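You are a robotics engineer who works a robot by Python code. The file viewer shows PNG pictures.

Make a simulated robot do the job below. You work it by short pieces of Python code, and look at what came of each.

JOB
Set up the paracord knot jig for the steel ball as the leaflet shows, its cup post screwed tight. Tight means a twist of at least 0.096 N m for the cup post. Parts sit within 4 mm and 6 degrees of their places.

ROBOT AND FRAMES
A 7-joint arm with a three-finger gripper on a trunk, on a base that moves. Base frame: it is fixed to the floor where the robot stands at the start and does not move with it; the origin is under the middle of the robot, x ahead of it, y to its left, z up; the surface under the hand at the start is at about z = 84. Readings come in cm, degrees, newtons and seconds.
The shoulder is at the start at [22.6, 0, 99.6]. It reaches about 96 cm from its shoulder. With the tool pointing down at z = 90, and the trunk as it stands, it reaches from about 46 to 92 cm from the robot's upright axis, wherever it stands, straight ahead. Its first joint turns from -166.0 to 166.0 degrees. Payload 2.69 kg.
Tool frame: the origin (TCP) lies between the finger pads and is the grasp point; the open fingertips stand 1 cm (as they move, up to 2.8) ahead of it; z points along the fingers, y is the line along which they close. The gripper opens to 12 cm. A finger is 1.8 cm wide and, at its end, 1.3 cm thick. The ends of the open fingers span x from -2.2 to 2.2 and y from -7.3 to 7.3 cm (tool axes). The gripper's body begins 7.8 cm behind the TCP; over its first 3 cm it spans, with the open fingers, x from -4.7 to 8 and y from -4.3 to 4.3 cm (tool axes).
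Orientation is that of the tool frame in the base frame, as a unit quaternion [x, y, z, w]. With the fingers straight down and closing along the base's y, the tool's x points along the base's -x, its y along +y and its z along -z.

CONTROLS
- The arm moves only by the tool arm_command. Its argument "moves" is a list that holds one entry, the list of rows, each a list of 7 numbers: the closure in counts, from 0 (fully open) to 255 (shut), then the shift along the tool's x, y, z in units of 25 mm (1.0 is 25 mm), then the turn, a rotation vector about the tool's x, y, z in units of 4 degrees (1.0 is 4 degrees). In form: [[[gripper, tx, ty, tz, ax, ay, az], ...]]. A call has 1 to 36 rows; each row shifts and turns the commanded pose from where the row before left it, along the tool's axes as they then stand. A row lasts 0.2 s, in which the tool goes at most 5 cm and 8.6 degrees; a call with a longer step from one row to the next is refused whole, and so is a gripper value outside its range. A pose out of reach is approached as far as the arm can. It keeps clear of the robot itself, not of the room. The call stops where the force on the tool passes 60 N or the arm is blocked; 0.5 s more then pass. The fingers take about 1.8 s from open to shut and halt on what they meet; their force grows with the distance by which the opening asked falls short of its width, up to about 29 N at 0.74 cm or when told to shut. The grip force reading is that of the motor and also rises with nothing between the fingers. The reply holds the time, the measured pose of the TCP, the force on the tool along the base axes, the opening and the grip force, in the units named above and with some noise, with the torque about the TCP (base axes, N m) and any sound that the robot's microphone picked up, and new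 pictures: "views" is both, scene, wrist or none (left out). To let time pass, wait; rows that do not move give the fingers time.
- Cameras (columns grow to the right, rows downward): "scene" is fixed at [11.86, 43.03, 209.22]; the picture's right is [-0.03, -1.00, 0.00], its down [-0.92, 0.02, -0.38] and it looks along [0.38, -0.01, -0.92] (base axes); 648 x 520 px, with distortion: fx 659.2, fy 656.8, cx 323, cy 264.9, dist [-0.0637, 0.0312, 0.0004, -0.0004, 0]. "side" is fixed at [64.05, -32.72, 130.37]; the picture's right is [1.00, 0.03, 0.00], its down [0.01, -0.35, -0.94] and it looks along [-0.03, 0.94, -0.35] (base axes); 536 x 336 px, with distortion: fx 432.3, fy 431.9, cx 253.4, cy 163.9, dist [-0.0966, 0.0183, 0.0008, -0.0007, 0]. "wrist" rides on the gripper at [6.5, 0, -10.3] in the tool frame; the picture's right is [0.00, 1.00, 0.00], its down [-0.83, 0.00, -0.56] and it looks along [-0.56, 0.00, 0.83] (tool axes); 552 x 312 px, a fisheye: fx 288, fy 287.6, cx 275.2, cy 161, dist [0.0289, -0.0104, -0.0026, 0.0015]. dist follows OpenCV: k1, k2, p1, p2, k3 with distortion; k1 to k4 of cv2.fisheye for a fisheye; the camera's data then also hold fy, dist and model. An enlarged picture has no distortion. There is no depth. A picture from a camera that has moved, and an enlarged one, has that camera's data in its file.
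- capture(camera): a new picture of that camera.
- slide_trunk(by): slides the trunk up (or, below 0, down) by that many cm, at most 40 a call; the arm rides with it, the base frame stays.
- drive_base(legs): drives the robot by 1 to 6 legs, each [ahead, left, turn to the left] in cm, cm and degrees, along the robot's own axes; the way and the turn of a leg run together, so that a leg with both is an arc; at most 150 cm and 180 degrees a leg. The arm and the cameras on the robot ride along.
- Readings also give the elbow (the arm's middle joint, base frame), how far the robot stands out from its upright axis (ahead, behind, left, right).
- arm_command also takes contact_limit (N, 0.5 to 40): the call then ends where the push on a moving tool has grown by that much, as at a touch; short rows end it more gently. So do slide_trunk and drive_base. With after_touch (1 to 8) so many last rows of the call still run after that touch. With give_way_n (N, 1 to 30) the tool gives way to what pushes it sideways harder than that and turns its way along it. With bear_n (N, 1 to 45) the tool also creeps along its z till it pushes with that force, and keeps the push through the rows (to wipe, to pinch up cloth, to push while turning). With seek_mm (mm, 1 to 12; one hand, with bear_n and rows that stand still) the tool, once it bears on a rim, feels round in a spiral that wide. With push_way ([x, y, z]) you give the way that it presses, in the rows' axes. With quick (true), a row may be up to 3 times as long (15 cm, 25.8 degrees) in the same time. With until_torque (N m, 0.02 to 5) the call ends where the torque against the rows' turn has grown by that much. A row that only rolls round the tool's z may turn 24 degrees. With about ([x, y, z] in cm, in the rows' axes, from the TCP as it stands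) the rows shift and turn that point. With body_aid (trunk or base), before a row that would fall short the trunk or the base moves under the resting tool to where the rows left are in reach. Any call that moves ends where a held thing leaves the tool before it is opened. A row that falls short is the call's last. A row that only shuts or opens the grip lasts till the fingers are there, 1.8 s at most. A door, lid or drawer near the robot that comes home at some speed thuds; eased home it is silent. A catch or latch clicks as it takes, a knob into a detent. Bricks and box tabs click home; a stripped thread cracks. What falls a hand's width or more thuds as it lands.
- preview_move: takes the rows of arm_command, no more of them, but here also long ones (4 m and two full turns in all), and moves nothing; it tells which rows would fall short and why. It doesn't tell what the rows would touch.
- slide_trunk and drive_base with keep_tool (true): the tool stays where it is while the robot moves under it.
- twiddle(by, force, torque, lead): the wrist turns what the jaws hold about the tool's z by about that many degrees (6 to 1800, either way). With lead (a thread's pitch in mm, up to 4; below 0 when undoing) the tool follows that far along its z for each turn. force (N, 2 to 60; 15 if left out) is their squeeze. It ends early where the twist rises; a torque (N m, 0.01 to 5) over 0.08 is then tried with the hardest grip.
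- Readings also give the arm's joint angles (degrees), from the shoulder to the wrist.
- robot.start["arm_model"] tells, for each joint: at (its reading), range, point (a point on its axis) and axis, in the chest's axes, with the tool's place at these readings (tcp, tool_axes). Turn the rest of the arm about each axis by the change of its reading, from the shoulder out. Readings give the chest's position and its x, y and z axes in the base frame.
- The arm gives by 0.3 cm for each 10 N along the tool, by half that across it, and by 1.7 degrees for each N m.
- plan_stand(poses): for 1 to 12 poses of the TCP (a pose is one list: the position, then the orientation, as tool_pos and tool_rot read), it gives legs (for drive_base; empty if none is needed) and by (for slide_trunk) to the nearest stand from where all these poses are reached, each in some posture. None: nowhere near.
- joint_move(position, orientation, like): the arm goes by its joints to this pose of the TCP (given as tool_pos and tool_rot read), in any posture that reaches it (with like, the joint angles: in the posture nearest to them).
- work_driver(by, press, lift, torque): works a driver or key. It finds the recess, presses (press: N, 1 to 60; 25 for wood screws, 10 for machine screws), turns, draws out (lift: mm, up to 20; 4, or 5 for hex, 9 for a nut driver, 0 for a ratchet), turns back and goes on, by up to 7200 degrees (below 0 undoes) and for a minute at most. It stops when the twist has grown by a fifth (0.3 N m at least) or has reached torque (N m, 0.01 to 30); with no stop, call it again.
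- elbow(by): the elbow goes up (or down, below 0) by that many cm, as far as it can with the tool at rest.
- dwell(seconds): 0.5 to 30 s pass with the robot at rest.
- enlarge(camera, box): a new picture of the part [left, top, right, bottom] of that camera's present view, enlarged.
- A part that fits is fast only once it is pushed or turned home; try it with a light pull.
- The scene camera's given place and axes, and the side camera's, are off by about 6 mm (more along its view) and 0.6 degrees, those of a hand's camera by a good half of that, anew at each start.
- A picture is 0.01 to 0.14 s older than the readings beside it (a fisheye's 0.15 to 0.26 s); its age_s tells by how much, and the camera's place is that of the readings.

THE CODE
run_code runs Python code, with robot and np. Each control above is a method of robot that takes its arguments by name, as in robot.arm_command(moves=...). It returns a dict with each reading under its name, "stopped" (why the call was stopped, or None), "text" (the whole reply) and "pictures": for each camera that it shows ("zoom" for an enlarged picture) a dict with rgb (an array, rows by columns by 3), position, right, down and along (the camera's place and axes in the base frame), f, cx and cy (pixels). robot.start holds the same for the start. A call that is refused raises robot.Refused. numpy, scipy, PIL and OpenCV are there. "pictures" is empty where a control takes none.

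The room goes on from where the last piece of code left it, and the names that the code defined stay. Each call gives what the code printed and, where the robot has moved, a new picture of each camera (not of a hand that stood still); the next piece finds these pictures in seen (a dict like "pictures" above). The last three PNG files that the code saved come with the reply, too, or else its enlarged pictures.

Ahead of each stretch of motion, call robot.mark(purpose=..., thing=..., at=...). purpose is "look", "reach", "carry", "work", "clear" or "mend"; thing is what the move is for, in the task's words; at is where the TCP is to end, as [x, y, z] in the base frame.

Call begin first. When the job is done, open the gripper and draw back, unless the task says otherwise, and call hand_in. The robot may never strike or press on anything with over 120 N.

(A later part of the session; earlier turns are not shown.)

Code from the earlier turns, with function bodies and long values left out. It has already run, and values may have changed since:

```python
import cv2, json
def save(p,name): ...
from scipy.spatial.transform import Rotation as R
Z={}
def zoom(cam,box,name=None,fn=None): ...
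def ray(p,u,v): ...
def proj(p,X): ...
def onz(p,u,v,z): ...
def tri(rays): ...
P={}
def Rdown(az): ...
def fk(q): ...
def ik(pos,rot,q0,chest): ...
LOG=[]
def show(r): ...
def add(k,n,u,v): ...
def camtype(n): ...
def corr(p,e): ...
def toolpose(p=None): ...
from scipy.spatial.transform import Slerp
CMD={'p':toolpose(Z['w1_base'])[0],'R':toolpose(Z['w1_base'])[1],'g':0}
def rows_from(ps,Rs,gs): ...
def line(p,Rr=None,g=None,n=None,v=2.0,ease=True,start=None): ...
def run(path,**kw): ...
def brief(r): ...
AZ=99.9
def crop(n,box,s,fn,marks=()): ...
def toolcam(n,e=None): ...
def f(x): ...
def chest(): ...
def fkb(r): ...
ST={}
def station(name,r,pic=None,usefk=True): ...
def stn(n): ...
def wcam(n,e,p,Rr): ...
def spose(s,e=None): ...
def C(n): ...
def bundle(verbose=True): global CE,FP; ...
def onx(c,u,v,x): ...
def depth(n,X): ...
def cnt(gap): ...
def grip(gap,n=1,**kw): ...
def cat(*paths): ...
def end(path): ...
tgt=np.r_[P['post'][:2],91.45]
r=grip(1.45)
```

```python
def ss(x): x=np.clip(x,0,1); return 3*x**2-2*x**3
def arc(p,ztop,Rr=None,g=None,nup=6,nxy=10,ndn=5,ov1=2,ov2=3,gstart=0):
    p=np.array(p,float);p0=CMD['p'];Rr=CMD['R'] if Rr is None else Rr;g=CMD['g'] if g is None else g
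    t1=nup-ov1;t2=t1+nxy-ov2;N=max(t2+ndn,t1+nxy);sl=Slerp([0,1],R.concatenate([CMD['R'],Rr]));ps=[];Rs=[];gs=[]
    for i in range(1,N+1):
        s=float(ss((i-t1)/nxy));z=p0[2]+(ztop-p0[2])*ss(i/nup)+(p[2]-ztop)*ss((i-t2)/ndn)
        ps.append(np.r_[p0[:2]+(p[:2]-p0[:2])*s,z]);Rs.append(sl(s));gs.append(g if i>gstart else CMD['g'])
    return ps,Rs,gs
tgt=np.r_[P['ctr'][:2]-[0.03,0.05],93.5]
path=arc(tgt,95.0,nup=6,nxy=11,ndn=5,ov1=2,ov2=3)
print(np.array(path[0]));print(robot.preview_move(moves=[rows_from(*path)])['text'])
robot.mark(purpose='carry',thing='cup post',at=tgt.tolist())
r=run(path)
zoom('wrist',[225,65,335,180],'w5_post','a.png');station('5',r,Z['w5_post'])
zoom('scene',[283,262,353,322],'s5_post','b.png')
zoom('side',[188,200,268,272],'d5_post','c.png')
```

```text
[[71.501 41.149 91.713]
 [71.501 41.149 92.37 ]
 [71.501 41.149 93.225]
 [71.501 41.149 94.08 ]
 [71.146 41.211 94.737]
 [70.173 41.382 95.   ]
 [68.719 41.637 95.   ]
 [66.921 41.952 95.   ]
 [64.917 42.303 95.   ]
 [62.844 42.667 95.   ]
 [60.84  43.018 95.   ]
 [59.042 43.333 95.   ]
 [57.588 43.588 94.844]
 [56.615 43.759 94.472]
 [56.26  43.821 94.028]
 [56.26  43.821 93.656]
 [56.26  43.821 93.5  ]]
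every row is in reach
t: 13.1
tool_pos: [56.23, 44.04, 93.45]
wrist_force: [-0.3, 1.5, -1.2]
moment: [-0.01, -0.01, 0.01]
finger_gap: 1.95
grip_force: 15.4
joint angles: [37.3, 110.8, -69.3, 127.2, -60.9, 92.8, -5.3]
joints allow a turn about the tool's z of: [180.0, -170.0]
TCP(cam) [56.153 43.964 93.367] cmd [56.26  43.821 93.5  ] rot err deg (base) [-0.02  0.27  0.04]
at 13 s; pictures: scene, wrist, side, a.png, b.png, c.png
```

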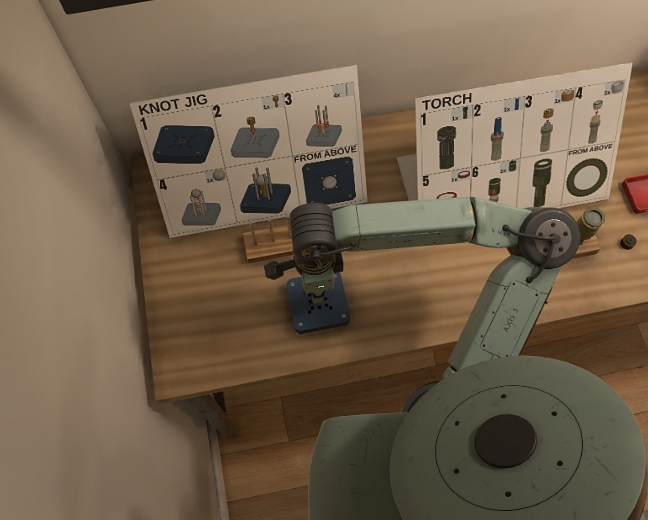

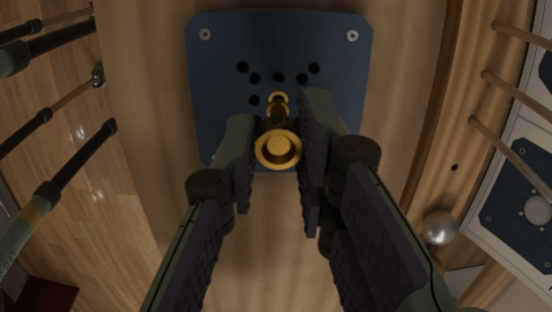

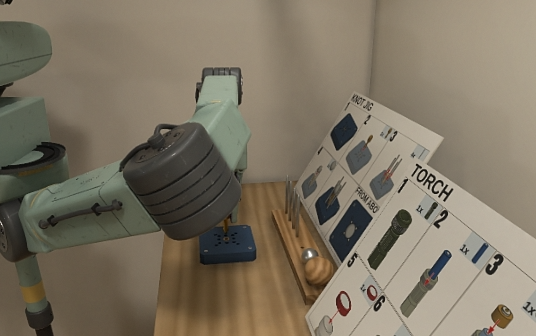

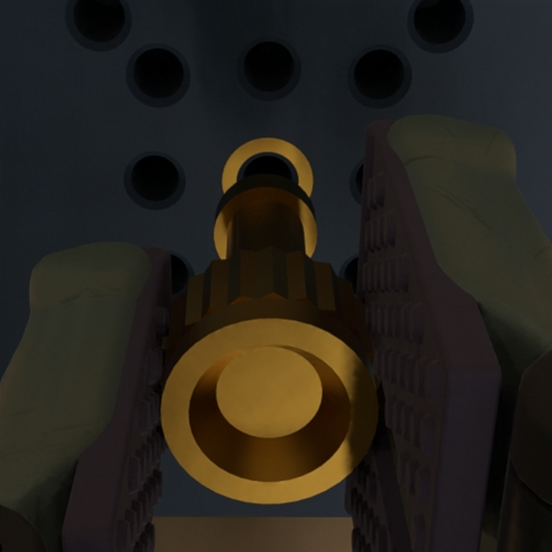

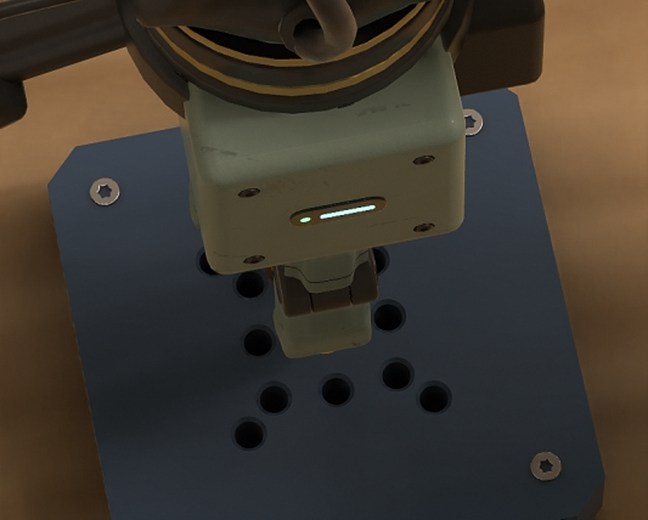

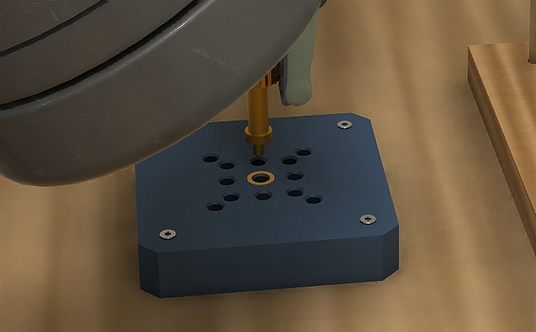

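```python
zoom('side',[207,220,247,247],'d5_z','a.png')
zoom('wrist',[185,5,375,125],'w5_base','b.png')
zoom('wrist',[430,0,552,250],'w5_rack','c.png')
for k in ['ctr','scrFL','scrNL']: print(k,proj(C('w5_base'),P[k]))
print(proj(C('d5_z'),P['ctr']),proj(C('w5_post'),P['ctr']))
print(ST['5']['p'],fkb(LOG[-1])[0],ST['4']['p'],fkb(LOG[-2])[0])
```

```text
ctr [268.87  391.684]
scrFL [476.314 200.209]
scrNL [ 66.306 196.481]
[258.991 231.018] [266.82  177.207]
[56.204 43.999 93.406] [56.23  43.991 93.4  ] [71.534 41.259 91.335] [71.514 41.296 91.414]
at 13 s; pictures: a.png, b.png, c.png
```

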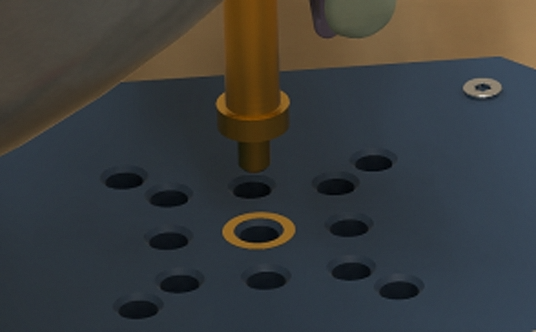

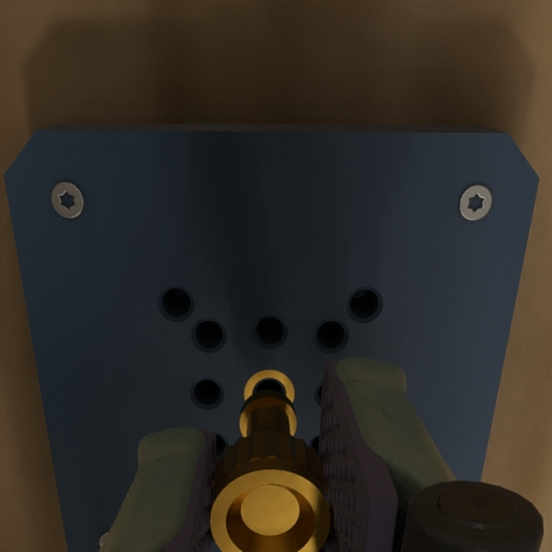

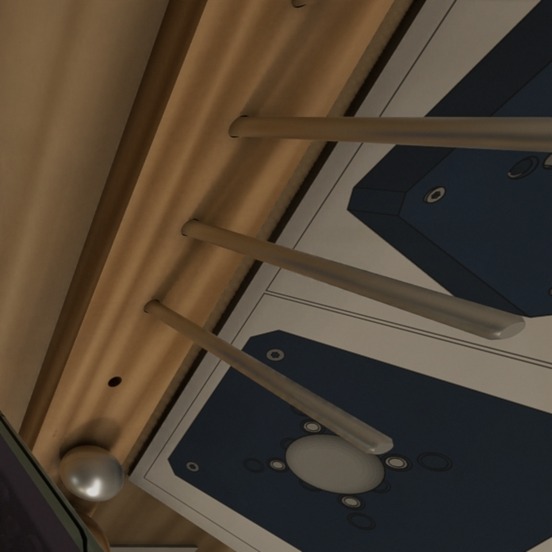

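```python
for k,u,v in [('ctr',269,393.5),('scrFL',475.5,202.5),('scrNL',67.3,200.5)]: add(k,'w5_base',u,v)
add('ctr','w5_post',267.5,180.5)
add('ctr','d5_z',259,230.2);add('scrFL','d5_z',482,88)
for k,u,v in [('p4t',383,446),('p3t',513,329.5),('ball',91.5,474)]: add(k,'w5_rack',u,v)
# holes: inner diagonals
for k,u,v in [('hFL',258.3,215),('hFR',355.7,196.5),('hNL',276.7,308),('hNR',375.7,289.3)]: add(k,'s_base',u,v)
for k,u,v in [('hFL',380,75.5),('hNL',158,75)]: add(k,'w5_post',u,v)
for k,u,v in [('hFL',335,183.5),('hNL',169,194.5),('hNR',180.5,280),('hFR',351,268)]: add(k,'d5_z',u,v)
for k,u,v in [('hFL',332.7,234.5),('hNL',317.5,103.5),('hNR',199.7,126.5),('hFR',220.3,255.5)]: add(k,'w1_base',u,v)
bundle()
col,e=tri([ray(C('w5_post'),266,234),ray(C('d5_z'),253,103)]);print('collar top',col,e)
top=onz(C('w5_post'),269.5,408,col[2]+4.0);print('top',top)
def circ(n,X,r,m=16): return [proj(C(n),X+r*np.array([np.cos(a),np.sin(a),0])) for a in np.arange(m)*2*np.pi/m]
crop('w5_post',(130,30,420,520),2,'a.png',circ('w5_post',col,.6)+circ('w5_post',top,1.0)+circ('w5_post',P['ctr'],.6)+circ('w5_post',P['hFL'],.4))
crop('d5_z',(180,60,380,280),4,'b.png',circ('d5_z',col,.6)+circ('d5_z',P['ctr'],.6)+circ('d5_z',P['hFL'],.4)+circ('d5_z',col-[0,0,1.2],.25,4))
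for k in ['hFL','hFR','hNL','hNR']: d=P[k]-P['ctr'];print(k,np.hypot(*d[:2]),np.degrees(np.arctan2(d[1],d[0])))
```

```text
st 0 [-0.02  -0.031 -0.014 -0.091  0.011  0.016] [ 54.468  17.987 112.072] cmd [ 71.3  41.2 101.5]
st 1 [-0.002 -0.012  0.003  0.01   0.03  -0.12 ] [ 59.536  43.431 112.089] cmd [ 71.3  41.2 101.5]
st 2 [ 0.011  0.019 -0.038 -0.063 -0.092  0.287] [ 71.289  41.09  101.447] cmd [ 71.3  41.2 101.5]
st 3 [ 0.029  0.007  0.032 -0.015  0.058 -0.11 ] [71.446 41.23  91.41 ] cmd [71.501 41.149 91.45 ]
st 5 [-0.021  0.02   0.015  0.037 -0.041 -0.073] [56.183 44.019 93.42 ] cmd [56.26  43.821 93.5  ]
ctr [56.29  43.853 86.803] [0.03 0.04 0.25]
scrFL [59.776 48.755 86.885] [0.04 0.04 0.25]
scrFR [61.21  40.357 86.885] [0.03 0.03 0.25]
scrNL [51.378 47.325 86.891] [0.04 0.05 0.25]
scrNR [52.808 38.925 86.89 ] [0.04 0.04 0.25]
post [71.517 41.162 91.011] [0.03 0.03 0.25]
ball [72.468 35.602 87.975] [0.04 0.04 0.25]
p1t [68.974 56.191 96.007] [0.04 0.04 0.25]
p2t [69.585 52.626 96.007] [0.04 0.04 0.25]
p3t [70.2   49.051 96.009] [0.04 0.04 0.25]
p4t [70.802 45.467 96.005] [0.03 0.03 0.25]
p1b [68.965 56.21  86.6  ] [0.06 0.06 0.26]
p2b [69.58  52.644 86.6  ] [0.06 0.06 0.26]
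p3b [70.18  49.075 86.6  ] [0.06 0.06 0.26]
p4b [70.79  45.515 86.599] [0.05 0.04 0.26]
hFL [57.448 45.474 86.796] [0.04 0.04 0.25]
hFR [57.92  42.679 86.796] [0.03 0.04 0.25]
hNL [54.663 45.001 86.811] [0.04 0.04 0.25]
hNR [55.143 42.214 86.797] [0.04 0.04 0.25]
[[ 0.147  0.     0.626  0.413 -0.473  0.447]
 [ 0.226 -0.302 -0.652  0.376  0.115  0.207]
 [-0.19  -0.019  0.148  0.168  0.284 -0.087]] 
sd wrist [0.021 0.136 0.204 0.079 0.072 0.094] FP [ 2.092 -2.7    0.15   0.034] [0.245 0.243 0.014 0.015] cost 61.79047792594819 270
[((0.9, -1, 0), 'pad', [-4.7, 0.5]), ((-0.9, -1, 0), 'pad', [-4.7, -1.2]), ((0.9, -1, 1), 'pad', [3.8, -0.4]), ((-0.9, -1, 1), 'pad', [4.7, 2.8]), ((2.2, 1, 0), 'pad', [4.2, 1.6]), ((0.4, 1, 0), 'pad', [4.9, -1.3]), ((2.2, 1, 1), 'pad', [-5.4, -0.1]), ((0.4, 1, 1), 'pad', [-3.7, 1.1]), ((-0.4, 1, 0), 'pad', [4.7, -0.7]), ((-2.2, 1, 0), 'pad', [4.1, -3.5]), ((-0.4, 1, 1), 'pad', [-3.0, 1.1]), ((-2.2, 1, 0), 'd2_fing', [2.6, -0.0]), ((2.2, 1, 1), 'd2_fing', [-2.7, -1.5])]
collar top [56.218 44.068 89.071] [np.float64(0.009890131912147519), np.float64(0.009890131912142957)]
top [56.202 44.085 93.071]
hFL 1.9924261457924692 54.458898434770305
hFR 2.0086131100360376 -35.74418466924237
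hNL 1.991715322036807 144.77672159988762
hNR 1.9994158670393594 -124.97474584544003
at 13 s; pictures: a.png, b.png
```

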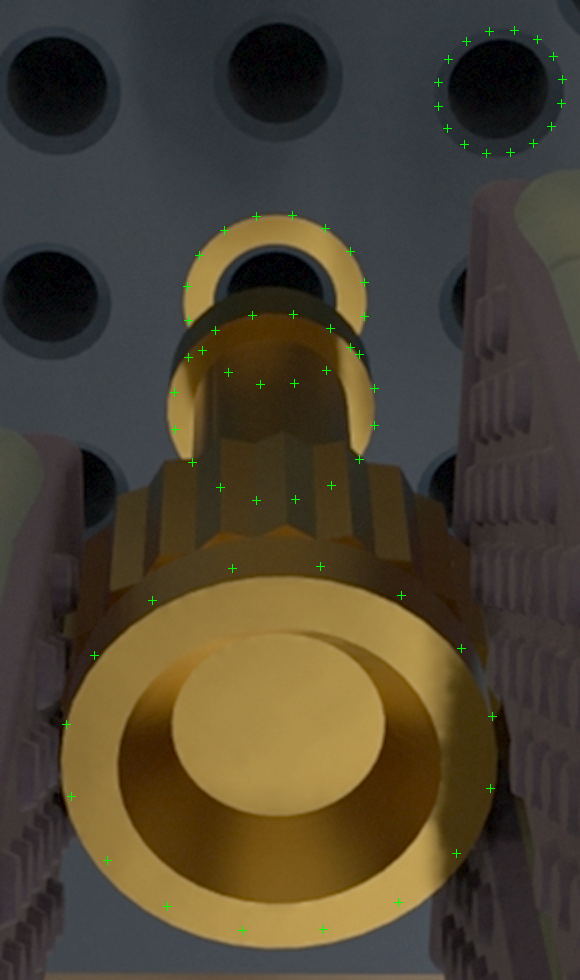

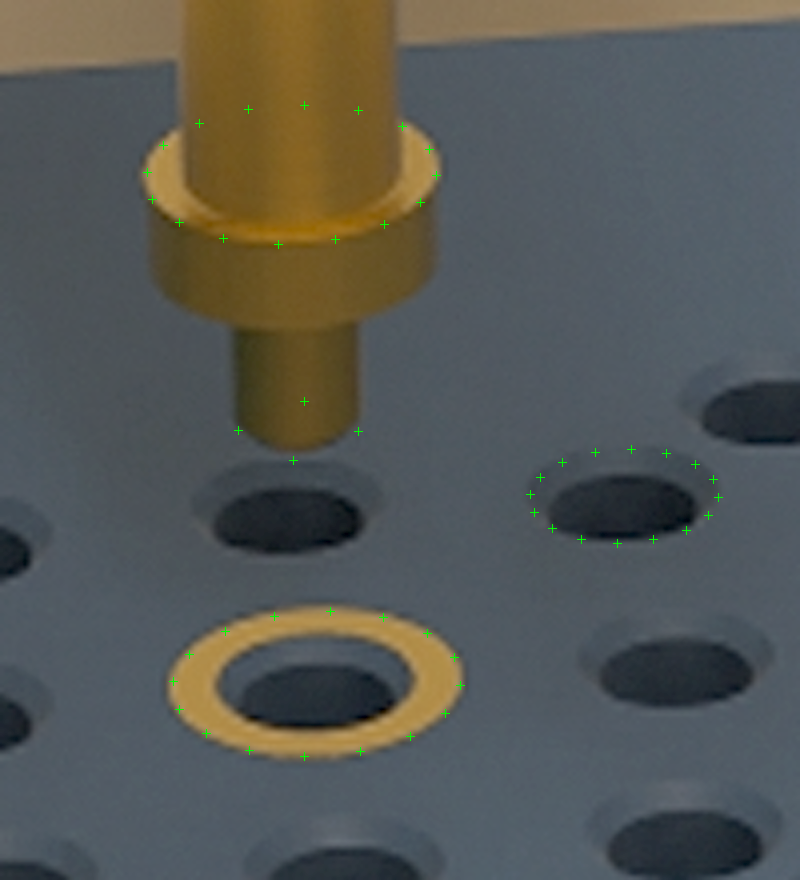

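```python
CMD['p']=spose('5')[0].copy()
xy=CMD['p'][:2]+(P['ctr'][:2]-col[:2])+[0.01,0.01]
a=line(np.r_[xy,92.7],n=3)
b=line(np.r_[xy,91.5],n=12,ease=False,start=end(a))
robot.mark(purpose='carry',thing='cup post',at=np.r_[xy,91.9].tolist())
r=run(cat(a,b),contact_limit=4)
zoom('wrist',[225,65,335,180],'w6_post','a.png');station('6',r,Z['w6_post'])
zoom('side',[207,220,247,247],'d6_z','b.png')
print(ST['6']['p'],fkb(r)[0])
```

```text
t: 16.1
tool_pos: [56.37, 43.64, 92.2]
wrist_force: [-1.3, -0.1, 0.4]
moment: [0.01, 0.05, 0.01]
finger_gap: 1.95
grip_force: 16.0
joint angles: [37.6, 109.9, -70.8, 128.4, -62.5, 91.7, -5.2]
joints allow a turn about the tool's z of: [180.0, -170.0]
stopped in row 12: the force on the tool changed by as much as was asked; the commanded pose now lies on the row's line, as far along as the tool got
TCP(cam) [56.348 43.769 92.094] cmd [56.264 43.813 91.5  ] rot err deg (base) [0.01 0.25 0.06]
[56.337 43.743 92.137] [56.292 43.821 92.118]
at 16 s; pictures: scene, wrist, side, a.png, b.png
```

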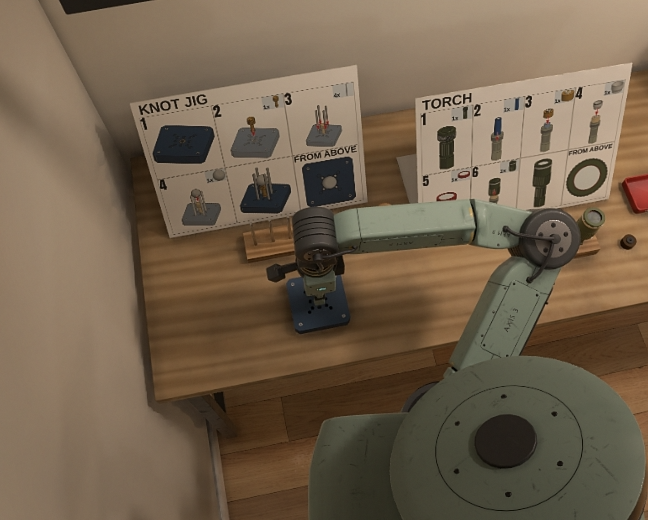

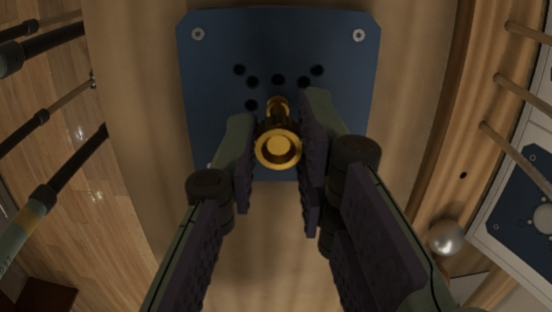

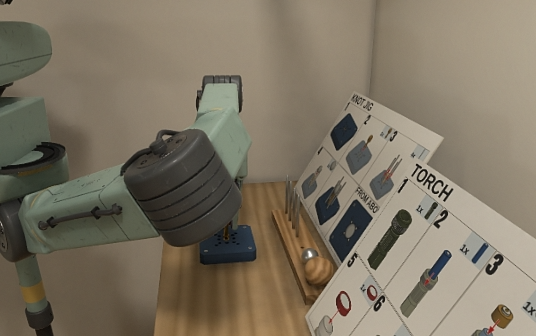

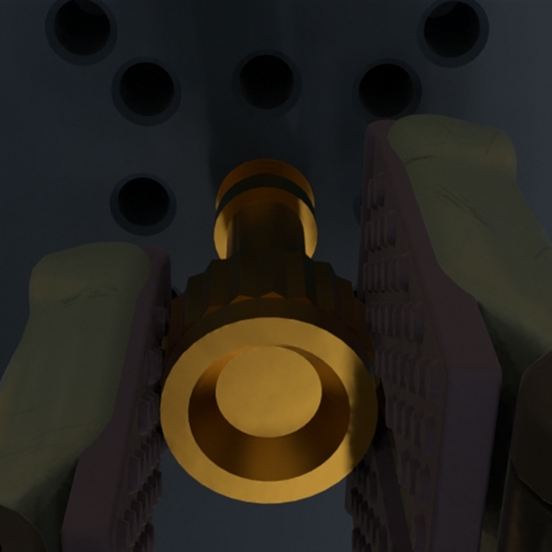

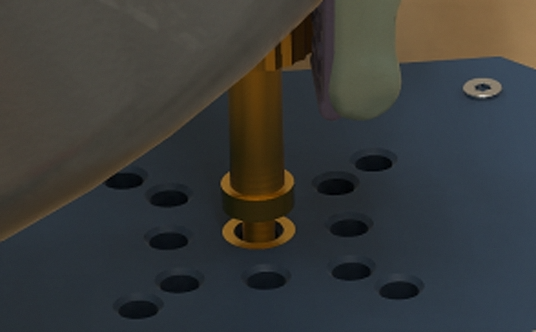

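```python
CMD['p']=np.r_[xy,92.12]
robot.mark(purpose='work',thing='cup post',at=CMD['p'].tolist())
n=11;ang=160*ss(np.arange(1,n+1)/n)
r=run(([CMD['p']]*n,[Rdown(AZ-a) for a in ang],[CMD['g']]*n),bear_n=3,until_torque=0.15)
zoom('wrist',[225,65,335,180],'w7_post','a.png');station('7',r,Z['w7_post'])
zoom('side',[207,220,247,247],'d7_z','b.png')
print(ST['7']['p'],fkb(r)[0])
```

```text
t: 18.7
tool_pos: [56.42, 43.65, 92.15]
wrist_force: [0.7, 3.9, 2.1]
moment: [-0.04, 0.02, 0.05]
finger_gap: 1.95
grip_force: 15.2
joint angles: [42.9, 124.9, -76.0, 128.7, -54.5, 78.0, 146.5]
joints allow a turn about the tool's z of: [20.0, -330.0]
TCP(cam) [56.322 43.76  92.01 ] cmd [56.264 43.813 92.12 ] rot err deg (base) [ 0.37 -0.11  0.18]
[56.359 43.733 92.069] [56.336 43.789 92.047]
at 19 s; pictures: scene, wrist, side, a.png, b.png
```

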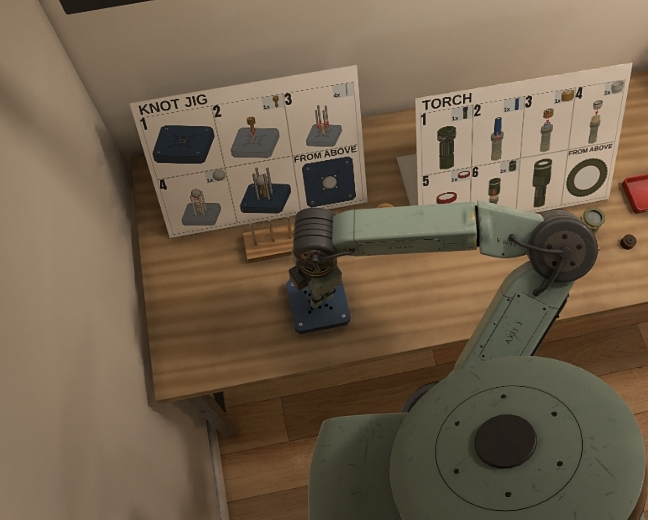

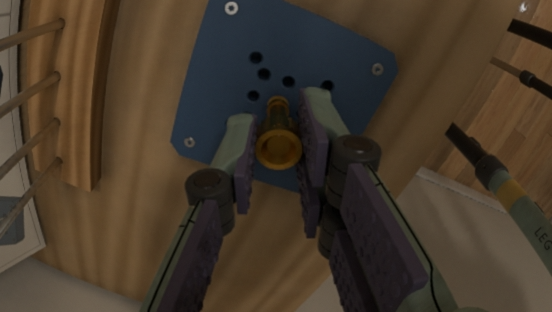

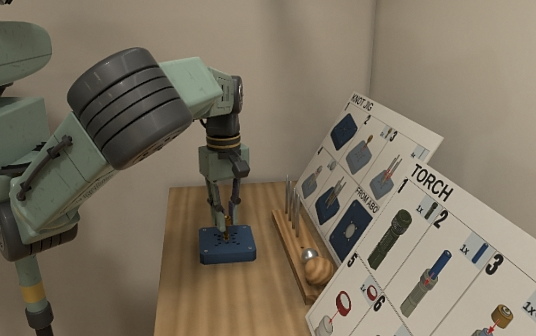

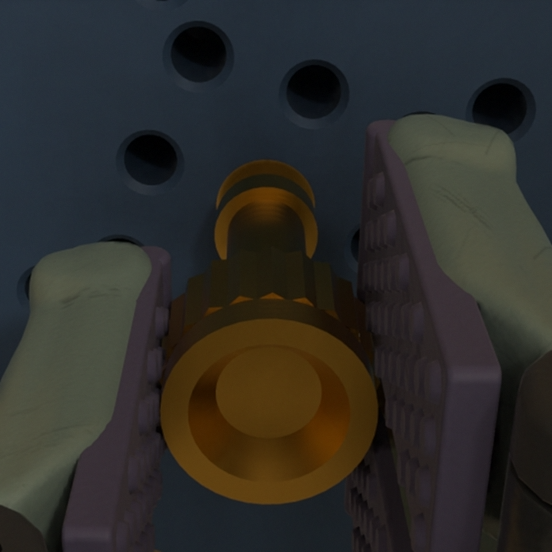

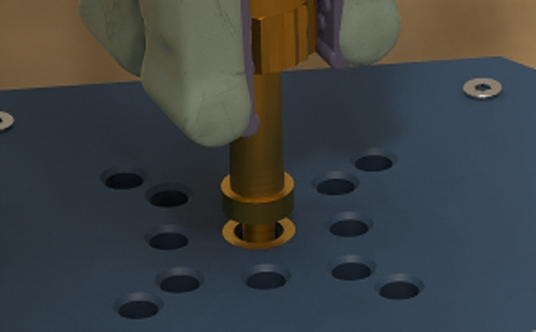

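```python
def shift(n1,n2,box,m=60):
    l,t,r_,b=box;g=lambda n:cv2.cvtColor(Z[n]['rgb'],cv2.COLOR_RGB2GRAY).astype(np.float32)
    A=g(n1)[t:b,l:r_];L,T=max(0,l-m),max(0,t-m);B=g(n2)[T:b+m,L:r_+m]
    res=cv2.matchTemplate(B,A,cv2.TM_CCOEFF_NORMED);_,mx,_,(x,y)=cv2.minMaxLoc(res)
    sub=lambda a,b_,c:0.5*(a-c)/(a-2*b_+c)
    return np.array([x+sub(*res[y,x-1:x+2])+L-l,y+sub(*res[y-1:y+2,x])+T-t]),mx
k=proj(C('d5_z'),P['ctr'])[1]-proj(C('d5_z'),P['ctr']+[0,0,1])[1];print('px/cm',k)
print('collar',shift('d6_z','d7_z',(218,165,298,205),15),'screw',shift('d5_z','d7_z',(455,72,510,105),15),'holes',shift('d5_z','d7_z',(110,260,430,322),8))
crop('d6_z',(200,140,320,260),5,'a.png');crop('d7_z',(200,140,320,260),5,'b.png')
zoom('wrist',[165,0,405,165],'w7_base','c.png')
for k in ['scrFR','scrFL','scrNR','hFR']: print(k,proj(C('w7_base'),P[k]))
print(proj(C('w7_post'),P['hFR']))
```

```text
px/cm 53.09746247546491
collar (array([0.023, 2.303], dtype=float32), 0.974645733833313) screw (array([-0.032,  0.026], dtype=float32), 0.9971576929092407) holes (array([-0.008,  0.127], dtype=float32), 0.9584672451019287)
scrFR [151.576 140.97 ]
scrFL [ 82.694 428.608]
scrNR [459.973 268.495]
hFR [225.71  292.522]
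[194.279  69.127]
at 19 s; pictures: a.png, b.png, c.png
```

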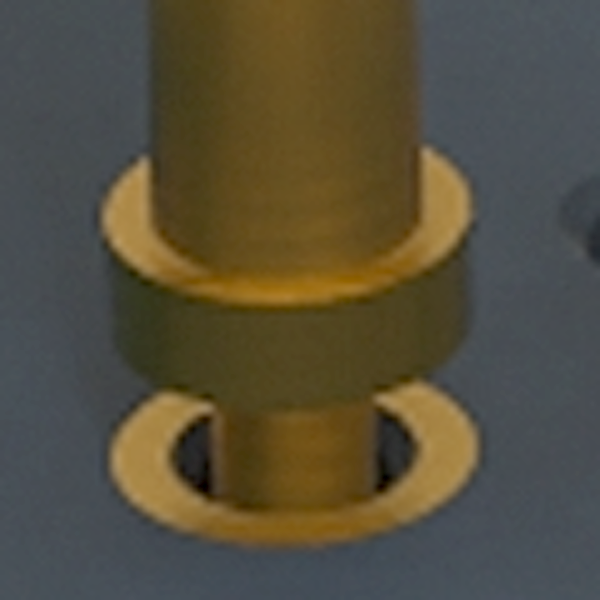

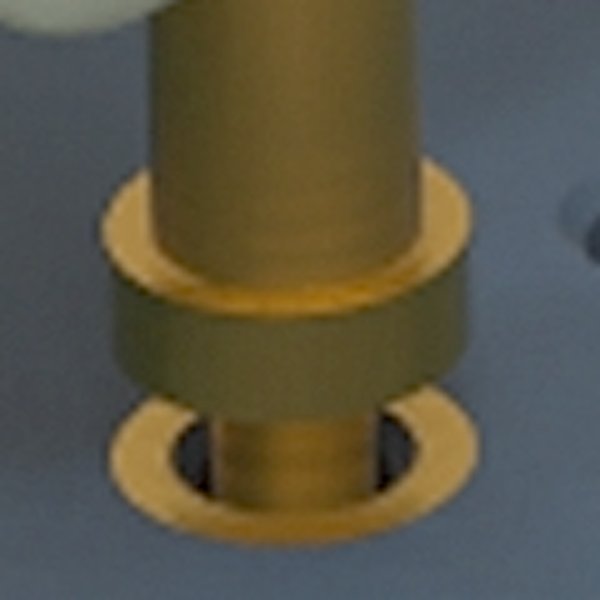

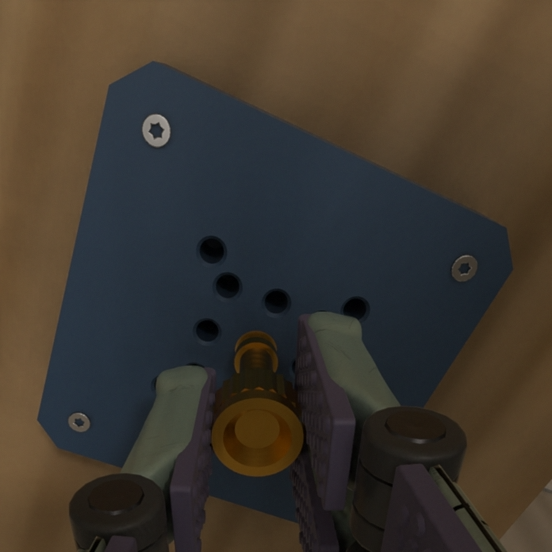

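```python
for k,u,v in [('scrFR',156.3,130.3),('scrFL',79.3,422.3),('scrNR',464.5,268)]: add(k,'w7_base',u,v)
add('hFR','w7_post',198.3,56.5)
for k,u,v in [('hFL',386.5,92.5),('hNL',146.5,92)]: add(k,'w6_post',u,v)
robot.mark(purpose='work',thing='cup post',at=[56.3,43.8,91.6])
r=robot.twiddle(by=1440,force=15,torque=0.14,lead=1.0);LOG.append(r);brief(r)
zoom('wrist',[205,55,355,200],'w8_post','a.png');station('8',r,Z['w8_post'])
zoom('side',[207,220,247,247],'d8_z','b.png')
print(ST['8']['p'],fkb(r)[0])
```

```text
t: 72.6
tool_pos: [56.43, 43.75, 91.42]
wrist_force: [0.2, 0.5, -0.3]
mean force: [0.2, 0.25, 0.3]
moment: [0.0, 0.0, 0.02]
finger_gap: 2.9
grip_force: 0.0
joint angles: [42.2, 123.8, -76.1, 129.3, -56.2, 78.5, 148.7]
fingers rolled: 1440.0
strokes: 9
TCP(cam) [56.269 43.943 91.449] cmd [56.264 43.813 92.12 ] rot err deg (base) [ 0.11 -0.77 -0.52]
[56.342 43.843 91.49 ] [56.328 43.836 91.602]
at 73 s; pictures: scene, wrist, side, a.png, b.png
```

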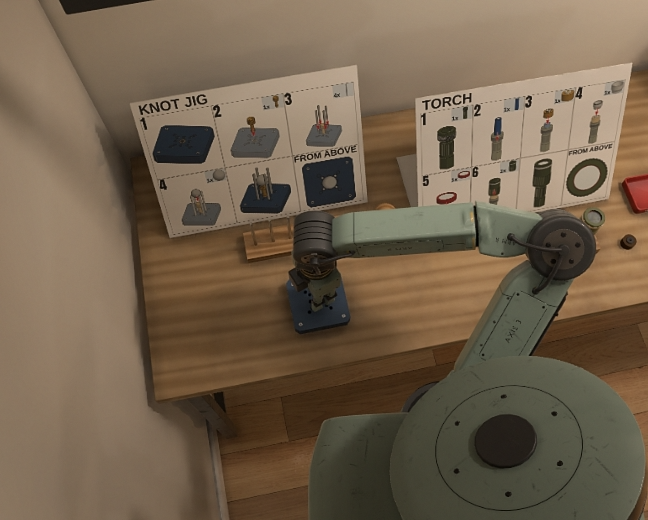

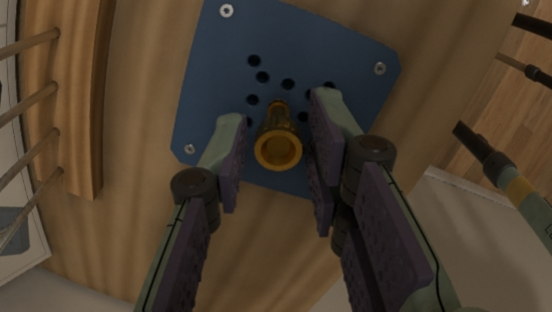

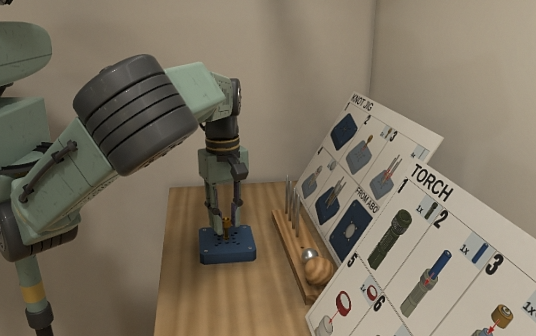

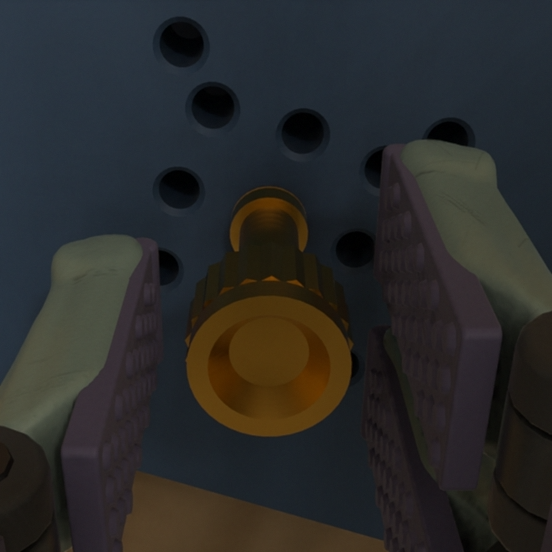

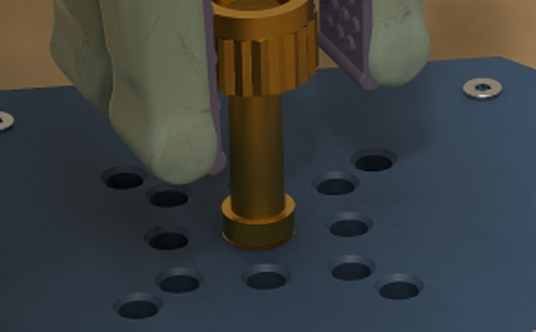

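```python
print('collar',shift('d6_z','d8_z',(222,172,294,205),40))
robot.mark(purpose='work',thing='cup post',at=[56.3,43.8,91.5])
r=robot.twiddle(by=800,force=15,torque=0.14,lead=1.0);LOG.append(r);brief(r)
zoom('wrist',[205,55,355,200],'w9_post','a.png');station('9',r,Z['w9_post'])
zoom('side',[207,220,247,247],'d9_z','b.png')
print(ST['9']['p'],fkb(r)[0])
print('collar',shift('d6_z','d9_z',(222,172,294,205),40),'screw',shift('d5_z','d9_z',(455,72,510,105),15))
```

```text
collar (array([ 0.715, 23.8  ], dtype=float32), 0.9798455238342285)
t: 91.3
tool_pos: [56.35, 43.84, 91.44]
wrist_force: [0.1, -0.8, 0.4]
mean force: [0.24, -0.4, 0.12]
moment: [-0.01, 0.02, 0.02]
finger_gap: 2.9
grip_force: 0.0
joint angles: [33.3, 98.7, -67.0, 129.1, -68.6, 101.8, 2.7]
fingers rolled: 183.0
strokes: 4
stopped: the twist at the wrist rose to the torque asked for
TCP(cam) [56.24  43.772 91.329] cmd [56.264 43.813 92.12 ] rot err deg (base) [ -0.35   0.   157.31]
[56.299 43.812 91.403] [56.307 43.825 91.44 ]
collar (array([-35.139,  -6.124], dtype=float32), 0.4092273414134979) screw (array([-12.92 ,  -0.814], dtype=float32), 0.20763100683689117)
at 91 s; pictures: scene, wrist, side, a.png, b.png
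```

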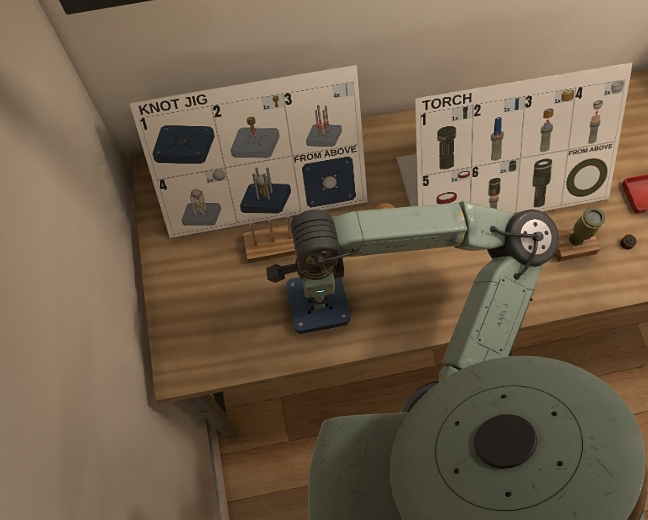

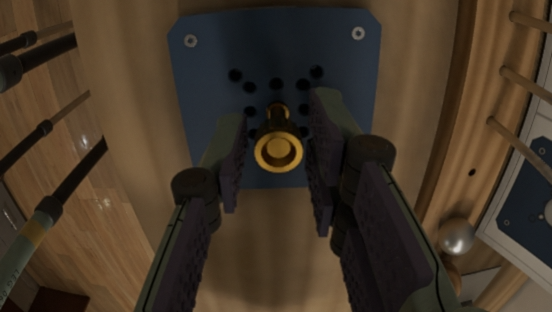

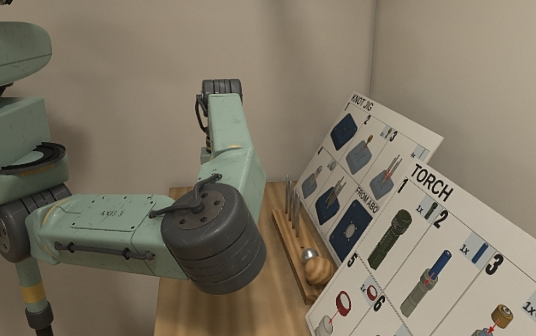

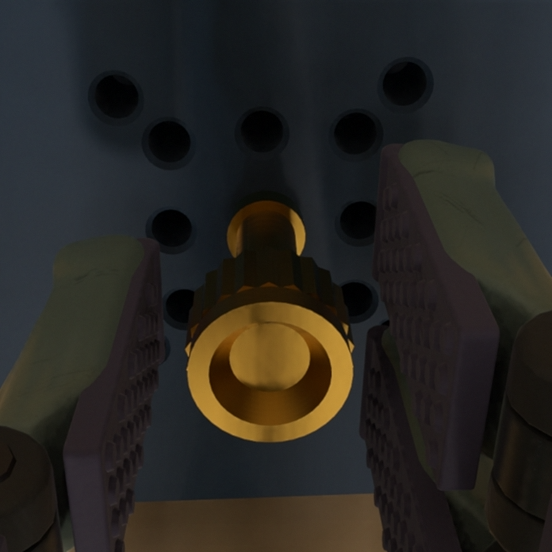

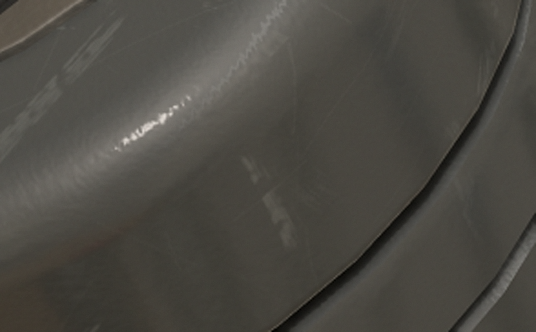

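```python
zoom('scene',[274,264,364,338],'s9_base','a.png')
for b in [(120,122,160,162),(175,402,215,442),(476,343,516,383)]: print(shift('s_base','s9_base',b,15))
for k,u,v in [('hFL',357,133.5),('hNL',167.5,143)]: add(k,'w9_post',u,v)
zoom('wrist',[165,0,405,165],'w9_base','b.png')
for k in ['scrFL','scrNL']: print(k,proj(C('w9_base'),P[k]))
crop('w9_post',(200,170,340,290),5,'c.png')
print(LOG[-1]['text'])
```

```text
(array([-0.029, -0.022], dtype=float32), 0.9861381649971008)
(array([0.008, 0.077], dtype=float32), 0.9926921725273132)
(array([ 0.066, -0.068], dtype=float32), 0.935661792755127)
scrFL [425.406 186.702]
scrNL [ 70.341 202.741]
t: 91.3
tool_pos: [56.35, 43.84, 91.44]
tool_rot: [0.662, 0.749, 0.001, 0.002]
wrist_force: [0.1, -0.8, 0.4]
mean force: [0.24, -0.4, 0.12]
moment: [-0.01, 0.02, 0.02]
finger_gap: 2.9
grip_force: 0.0
joint angles: [33.3, 98.7, -67.0, 129.1, -68.6, 101.8, 2.7]
elbow: [58.87, 8.8, 106.33]
trunk travel left (down, up): [-57.3, 4.1]
robot x, y, heading: [5.18, 25.31, -0.1]
stands out: [60.8, 30.6, 30.6, 30.6]
chest position: [17.6, 25.5, 99.54]
chest axes: [[1.0, -0.0015, 0.0], [0.0015, 1.0, 0.0], [0.0, 0.0, 1.0]]
fingers rolled: 183.0
strokes: 4
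stopped: the twist at the wrist rose to the torque asked for
at 91 s; pictures: a.png, b.png, c.png
```

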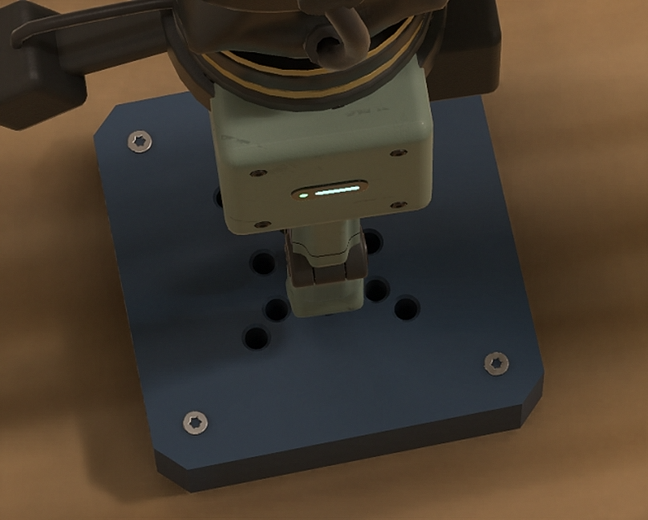

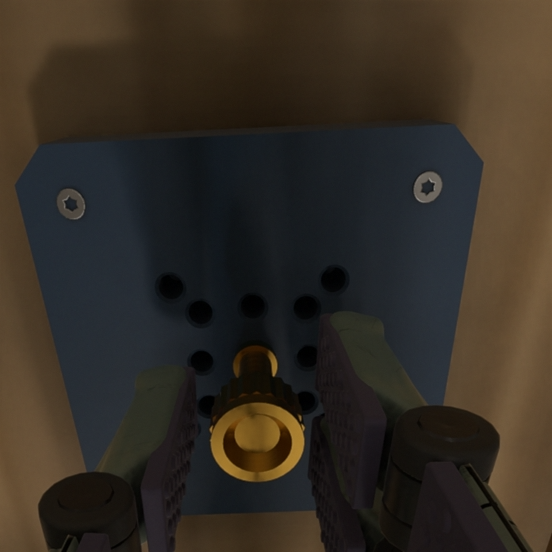

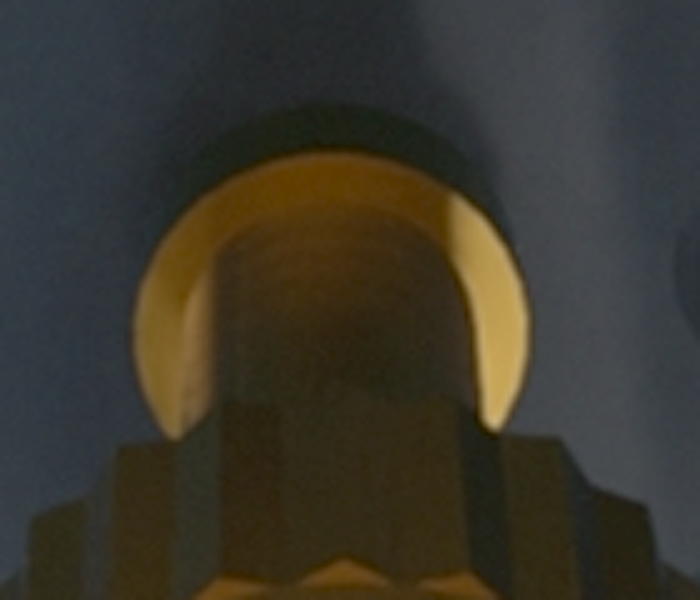

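```python
for k,u,v in [('scrFL',427.7,186.7),('scrNL',71,204)]: add(k,'w9_base',u,v)
CMD.update(p=ST['9']['p'].copy(),R=ST['9']['R'],g=cnt(2.9))
robot.mark(purpose='work',thing='cup post',at=CMD['p'].tolist())
r=grip(1.1)
n=12;R0=CMD['R']
r=run(([CMD['p']]*n,[R0*R.from_euler('z',0.4*(i+1),degrees=True) for i in range(n)],[CMD['g']]*n),until_torque=0.14)
for i in range(2):
    r=robot.dwell(seconds=0.5);LOG.append(r);print(r['moment'],r['mean force'],r['joint angles'])
zoom('wrist',[205,55,355,200],'w10_post','a.png');station('10',r,Z['w10_post'])
print(np.degrees((R0.inv()*ST['10']['R']).as_rotvec()))
```

```text
t: 92.5
tool_pos: [56.35, 43.85, 91.43]
wrist_force: [-0.2, -0.4, 0.5]
mean force: [0.01, 0.25, 0.04]
moment: [0.01, 0.02, 0.03]
finger_gap: 1.98
grip_force: 29.0
joint angles: [33.3, 98.7, -67.0, 129.1, -68.6, 101.9, 2.6]
joints allow a turn about the tool's z of: [180.0, -180.0]
TCP(cam) [56.243 43.784 91.319] cmd [56.299 43.812 91.403] rot err deg (base) [0.01 0.   0.19]
t: 93.3
tool_pos: [56.35, 43.85, 91.43]
wrist_force: [0.8, 0.2, -0.5]
moment: [0.02, -0.02, 0.03]
finger_gap: 1.98
grip_force: 29.2
joint angles: [34.0, 100.5, -67.7, 129.0, -67.7, 100.1, 2.0]
joints allow a turn about the tool's z of: [180.0, -180.0]
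stopped in row 3: the torque grew by the amount asked; the commanded pose is now the measured one
TCP(cam) [56.241 43.784 91.328] cmd [56.299 43.812 91.403] rot err deg (base) [-0.01  0.03  4.92]
[-0.01, 0.03, 0.01] [0.02, 0.27, 0.5] [34.0, 100.5, -67.8, 129.0, -67.7, 100.1, 1.9]
[-0.02, 0.01, 0.05] [0.31, 0.16, -0.2] [34.0, 100.5, -67.8, 129.0, -67.7, 100.1, 1.9]
[ 0.101  0.006 -0.081]
at 94 s; pictures: scene, wrist, side, a.png
```

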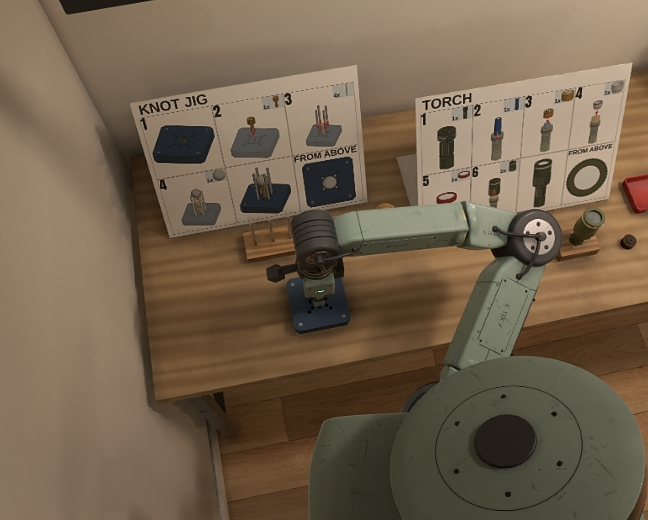

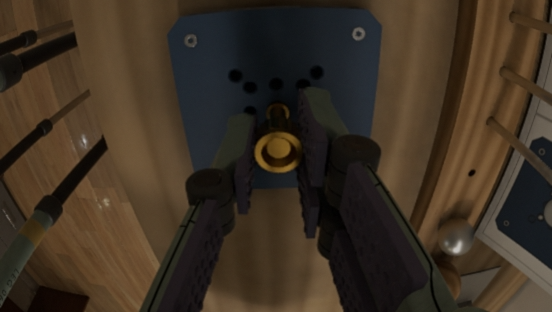

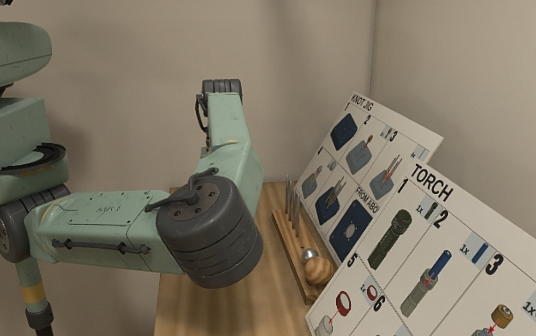

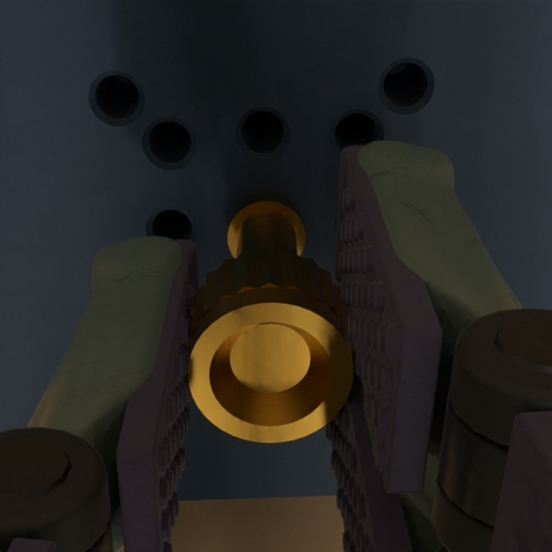

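```python
bundle()
AZ=99.6
ev=np.array([np.cos(np.radians(AZ)),np.sin(np.radians(AZ)),0]);eu=np.array([ev[1],-ev[0],0])
CMD.update(p=spose('9')[0].copy(),R=ST['10']['R'])
robot.mark(purpose='clear',thing='cup post',at=CMD['p'].tolist())
r=grip(2.9)
tgt=P['p4t']-0.65*ev;tgt[2]=98.6
path=arc(tgt,99.6,Rdown(AZ),cnt(2.2),nup=8,nxy=10,ndn=4,ov1=4,ov2=3,gstart=6)
print(np.array(path[0]));print(robot.preview_move(moves=[rows_from(*path)])['text'])
robot.mark(purpose='reach',thing='pin',at=tgt.tolist())
r=run(path)
zoom('wrist',[205,0,355,190],'w11_pin','a.png');station('11',r,Z['w11_pin'])
zoom('side',[268,165,338,225],'d11_pin','b.png')
for k in ['p4t','p3t','p4b','p3b']: print(k,proj(C('w11_pin'),P[k]))
```

```text
st 0 [-0.014 -0.021 -0.009 -0.06   0.015 -0.035] [ 54.474  17.997 112.077] cmd [ 71.3  41.2 101.5]
st 1 [-0.015 -0.036  0.003  0.003  0.053 -0.191] [ 59.524  43.408 112.088] cmd [ 71.3  41.2 101.5]
st 2 [ 0.025  0.013 -0.043 -0.074 -0.086  0.232] [ 71.303  41.084 101.442] cmd [ 71.3  41.2 101.5]
st 3 [ 0.03  -0.01   0.048 -0.026  0.067 -0.166] [71.448 41.213 91.426] cmd [71.501 41.149 91.45 ]
st 5 [ 0.012 -0.012  0.043  0.049 -0.064 -0.088] [56.216 43.987 93.449] cmd [56.26  43.821 93.5  ]
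st 6 [-0.033  0.039 -0.007  0.008  0.007 -0.002] [56.303 43.783 92.131] cmd [56.264 43.813 91.5  ]
st 7 [-0.009  0.062 -0.024  0.037 -0.036  0.309] [56.351 43.795 92.045] cmd [56.264 43.813 92.12 ]
st 9 [-0.    -0.034 -0.015 -0.009 -0.01  -0.046] [56.299 43.779 91.388] cmd [56.264 43.813 92.12 ]
ctr [56.319 43.789 86.833] [0.02 0.02 0.25]
scrFL [59.804 48.685 86.912] [0.03 0.03 0.25]
scrFR [61.224 40.285 86.913] [0.02 0.02 0.25]
scrNL [51.413 47.243 86.921] [0.03 0.03 0.25]
scrNR [52.837 38.88  86.923] [0.03 0.03 0.25]
post [71.522 41.119 91.024] [0.03 0.03 0.24]
ball [72.472 35.568 88.   ] [0.04 0.04 0.25]
p1t [68.976 56.123 96.003] [0.04 0.04 0.24]
p2t [69.589 52.565 96.003] [0.04 0.03 0.24]
p3t [70.206 48.998 96.005] [0.03 0.03 0.24]
p4t [70.811 45.419 96.002] [0.03 0.03 0.24]
p1b [68.966 56.128 86.617] [0.06 0.05 0.26]
p2b [69.583 52.569 86.617] [0.06 0.05 0.26]
p3b [70.185 49.008 86.617] [0.05 0.05 0.26]
p4b [70.792 45.455 86.617] [0.04 0.04 0.25]
hFL [57.48  45.413 86.821] [0.02 0.02 0.25]
hFR [57.946 42.62  86.825] [0.02 0.03 0.25]
hNL [54.69  44.93  86.847] [0.02 0.03 0.25]
hNR [55.174 42.153 86.829] [0.02 0.03 0.24]
[[ 0.086 -0.011  0.839  0.421 -0.423  0.399]
 [ 0.226 -0.376 -0.577  0.316  0.129  0.219]
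 [-0.187 -0.009  0.201  0.137  0.269 -0.204]] 
sd wrist [0.02  0.136 0.203 0.075 0.071 0.084] FP [ 2.071 -2.707  0.138  0.039] [0.244 0.242 0.014 0.015] cost 102.08711322879671 308
[('scrFL', 'w7_base', [2.6, 1.5]), ('scrNR', 'w7_base', [-0.5, -3.0]), ((0.9, -1, 0), 'pad', [-4.5, -0.3]), ((-0.9, -1, 0), 'pad', [-4.6, -2.0]), ((0.9, -1, 1), 'pad', [3.6, -1.0]), ((-0.9, -1, 1), 'pad', [4.4, 2.2]), ((2.2, 1, 0), 'pad', [4.7, 0.9]), ((0.4, 1, 0), 'pad', [5.2, -1.9]), ((2.2, 1, 1), 'pad', [-5.0, -0.5]), ((0.4, 1, 1), 'pad', [-3.5, 0.8]), ((-0.4, 1, 0), 'pad', [4.8, -0.8]), ((-2.2, 1, 0), 'pad', [4.1, -3.6]), ((-0.4, 1, 1), 'pad', [-3.1, 1.5]), ((-2.2, 1, 0), 'd2_fing', [2.4, -0.6]), ((2.2, 1, 1), 'd2_fing', [-2.7, -1.8])]
t: 95.0
tool_pos: [56.35, 43.85, 91.43]
wrist_force: [0.2, 0.0, 0.7]
mean force: [0.16, 0.1, -0.49]
moment: [0.02, -0.01, 0.02]
finger_gap: 2.94
grip_force: 0.0
joint angles: [34.0, 100.5, -67.8, 129.0, -67.7, 100.1, 1.9]
joints allow a turn about the tool's z of: [180.0, -180.0]
TCP(cam) [56.242 43.783 91.319] cmd [56.299 43.779 91.388] rot err deg (base) [ 0.01 -0.05  0.1 ]
[[56.299 43.779 91.741]
 [56.299 43.779 92.671]
 [56.299 43.779 93.986]
 [56.299 43.779 95.494]
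 [56.708 43.807 97.002]
 [57.82  43.882 98.317]
 [59.457 43.994 99.247]
 [61.445 44.13  99.6  ]
 [63.609 44.278 99.6  ]
 [65.773 44.426 99.6  ]
 [67.762 44.562 99.6  ]
 [69.399 44.674 99.444]
 [70.51  44.75  99.1  ]
 [70.92  44.778 98.756]
 [70.92  44.778 98.6  ]]
every row is in reach
t: 98.1
tool_pos: [70.97, 44.71, 98.77]
wrist_force: [0.4, -0.3, -0.2]
moment: [0.04, 0.0, -0.01]
finger_gap: 2.23
grip_force: 0.1
joint angles: [28.9, 109.6, -72.7, 97.8, -67.4, 103.5, -24.6]
joints allow a turn about the tool's z of: [200.0, -150.0]
TCP(cam) [70.941 44.774 98.728] cmd [70.92  44.778 98.6  ] rot err deg (base) [-0.12  0.29 -0.27]
p4t [267.824 348.671]
p3t [268.71  137.822]
p4b [265.881 213.921]
p3b [265.986  73.906]
at 98 s; pictures: scene, wrist, side, a.png, b.png
```

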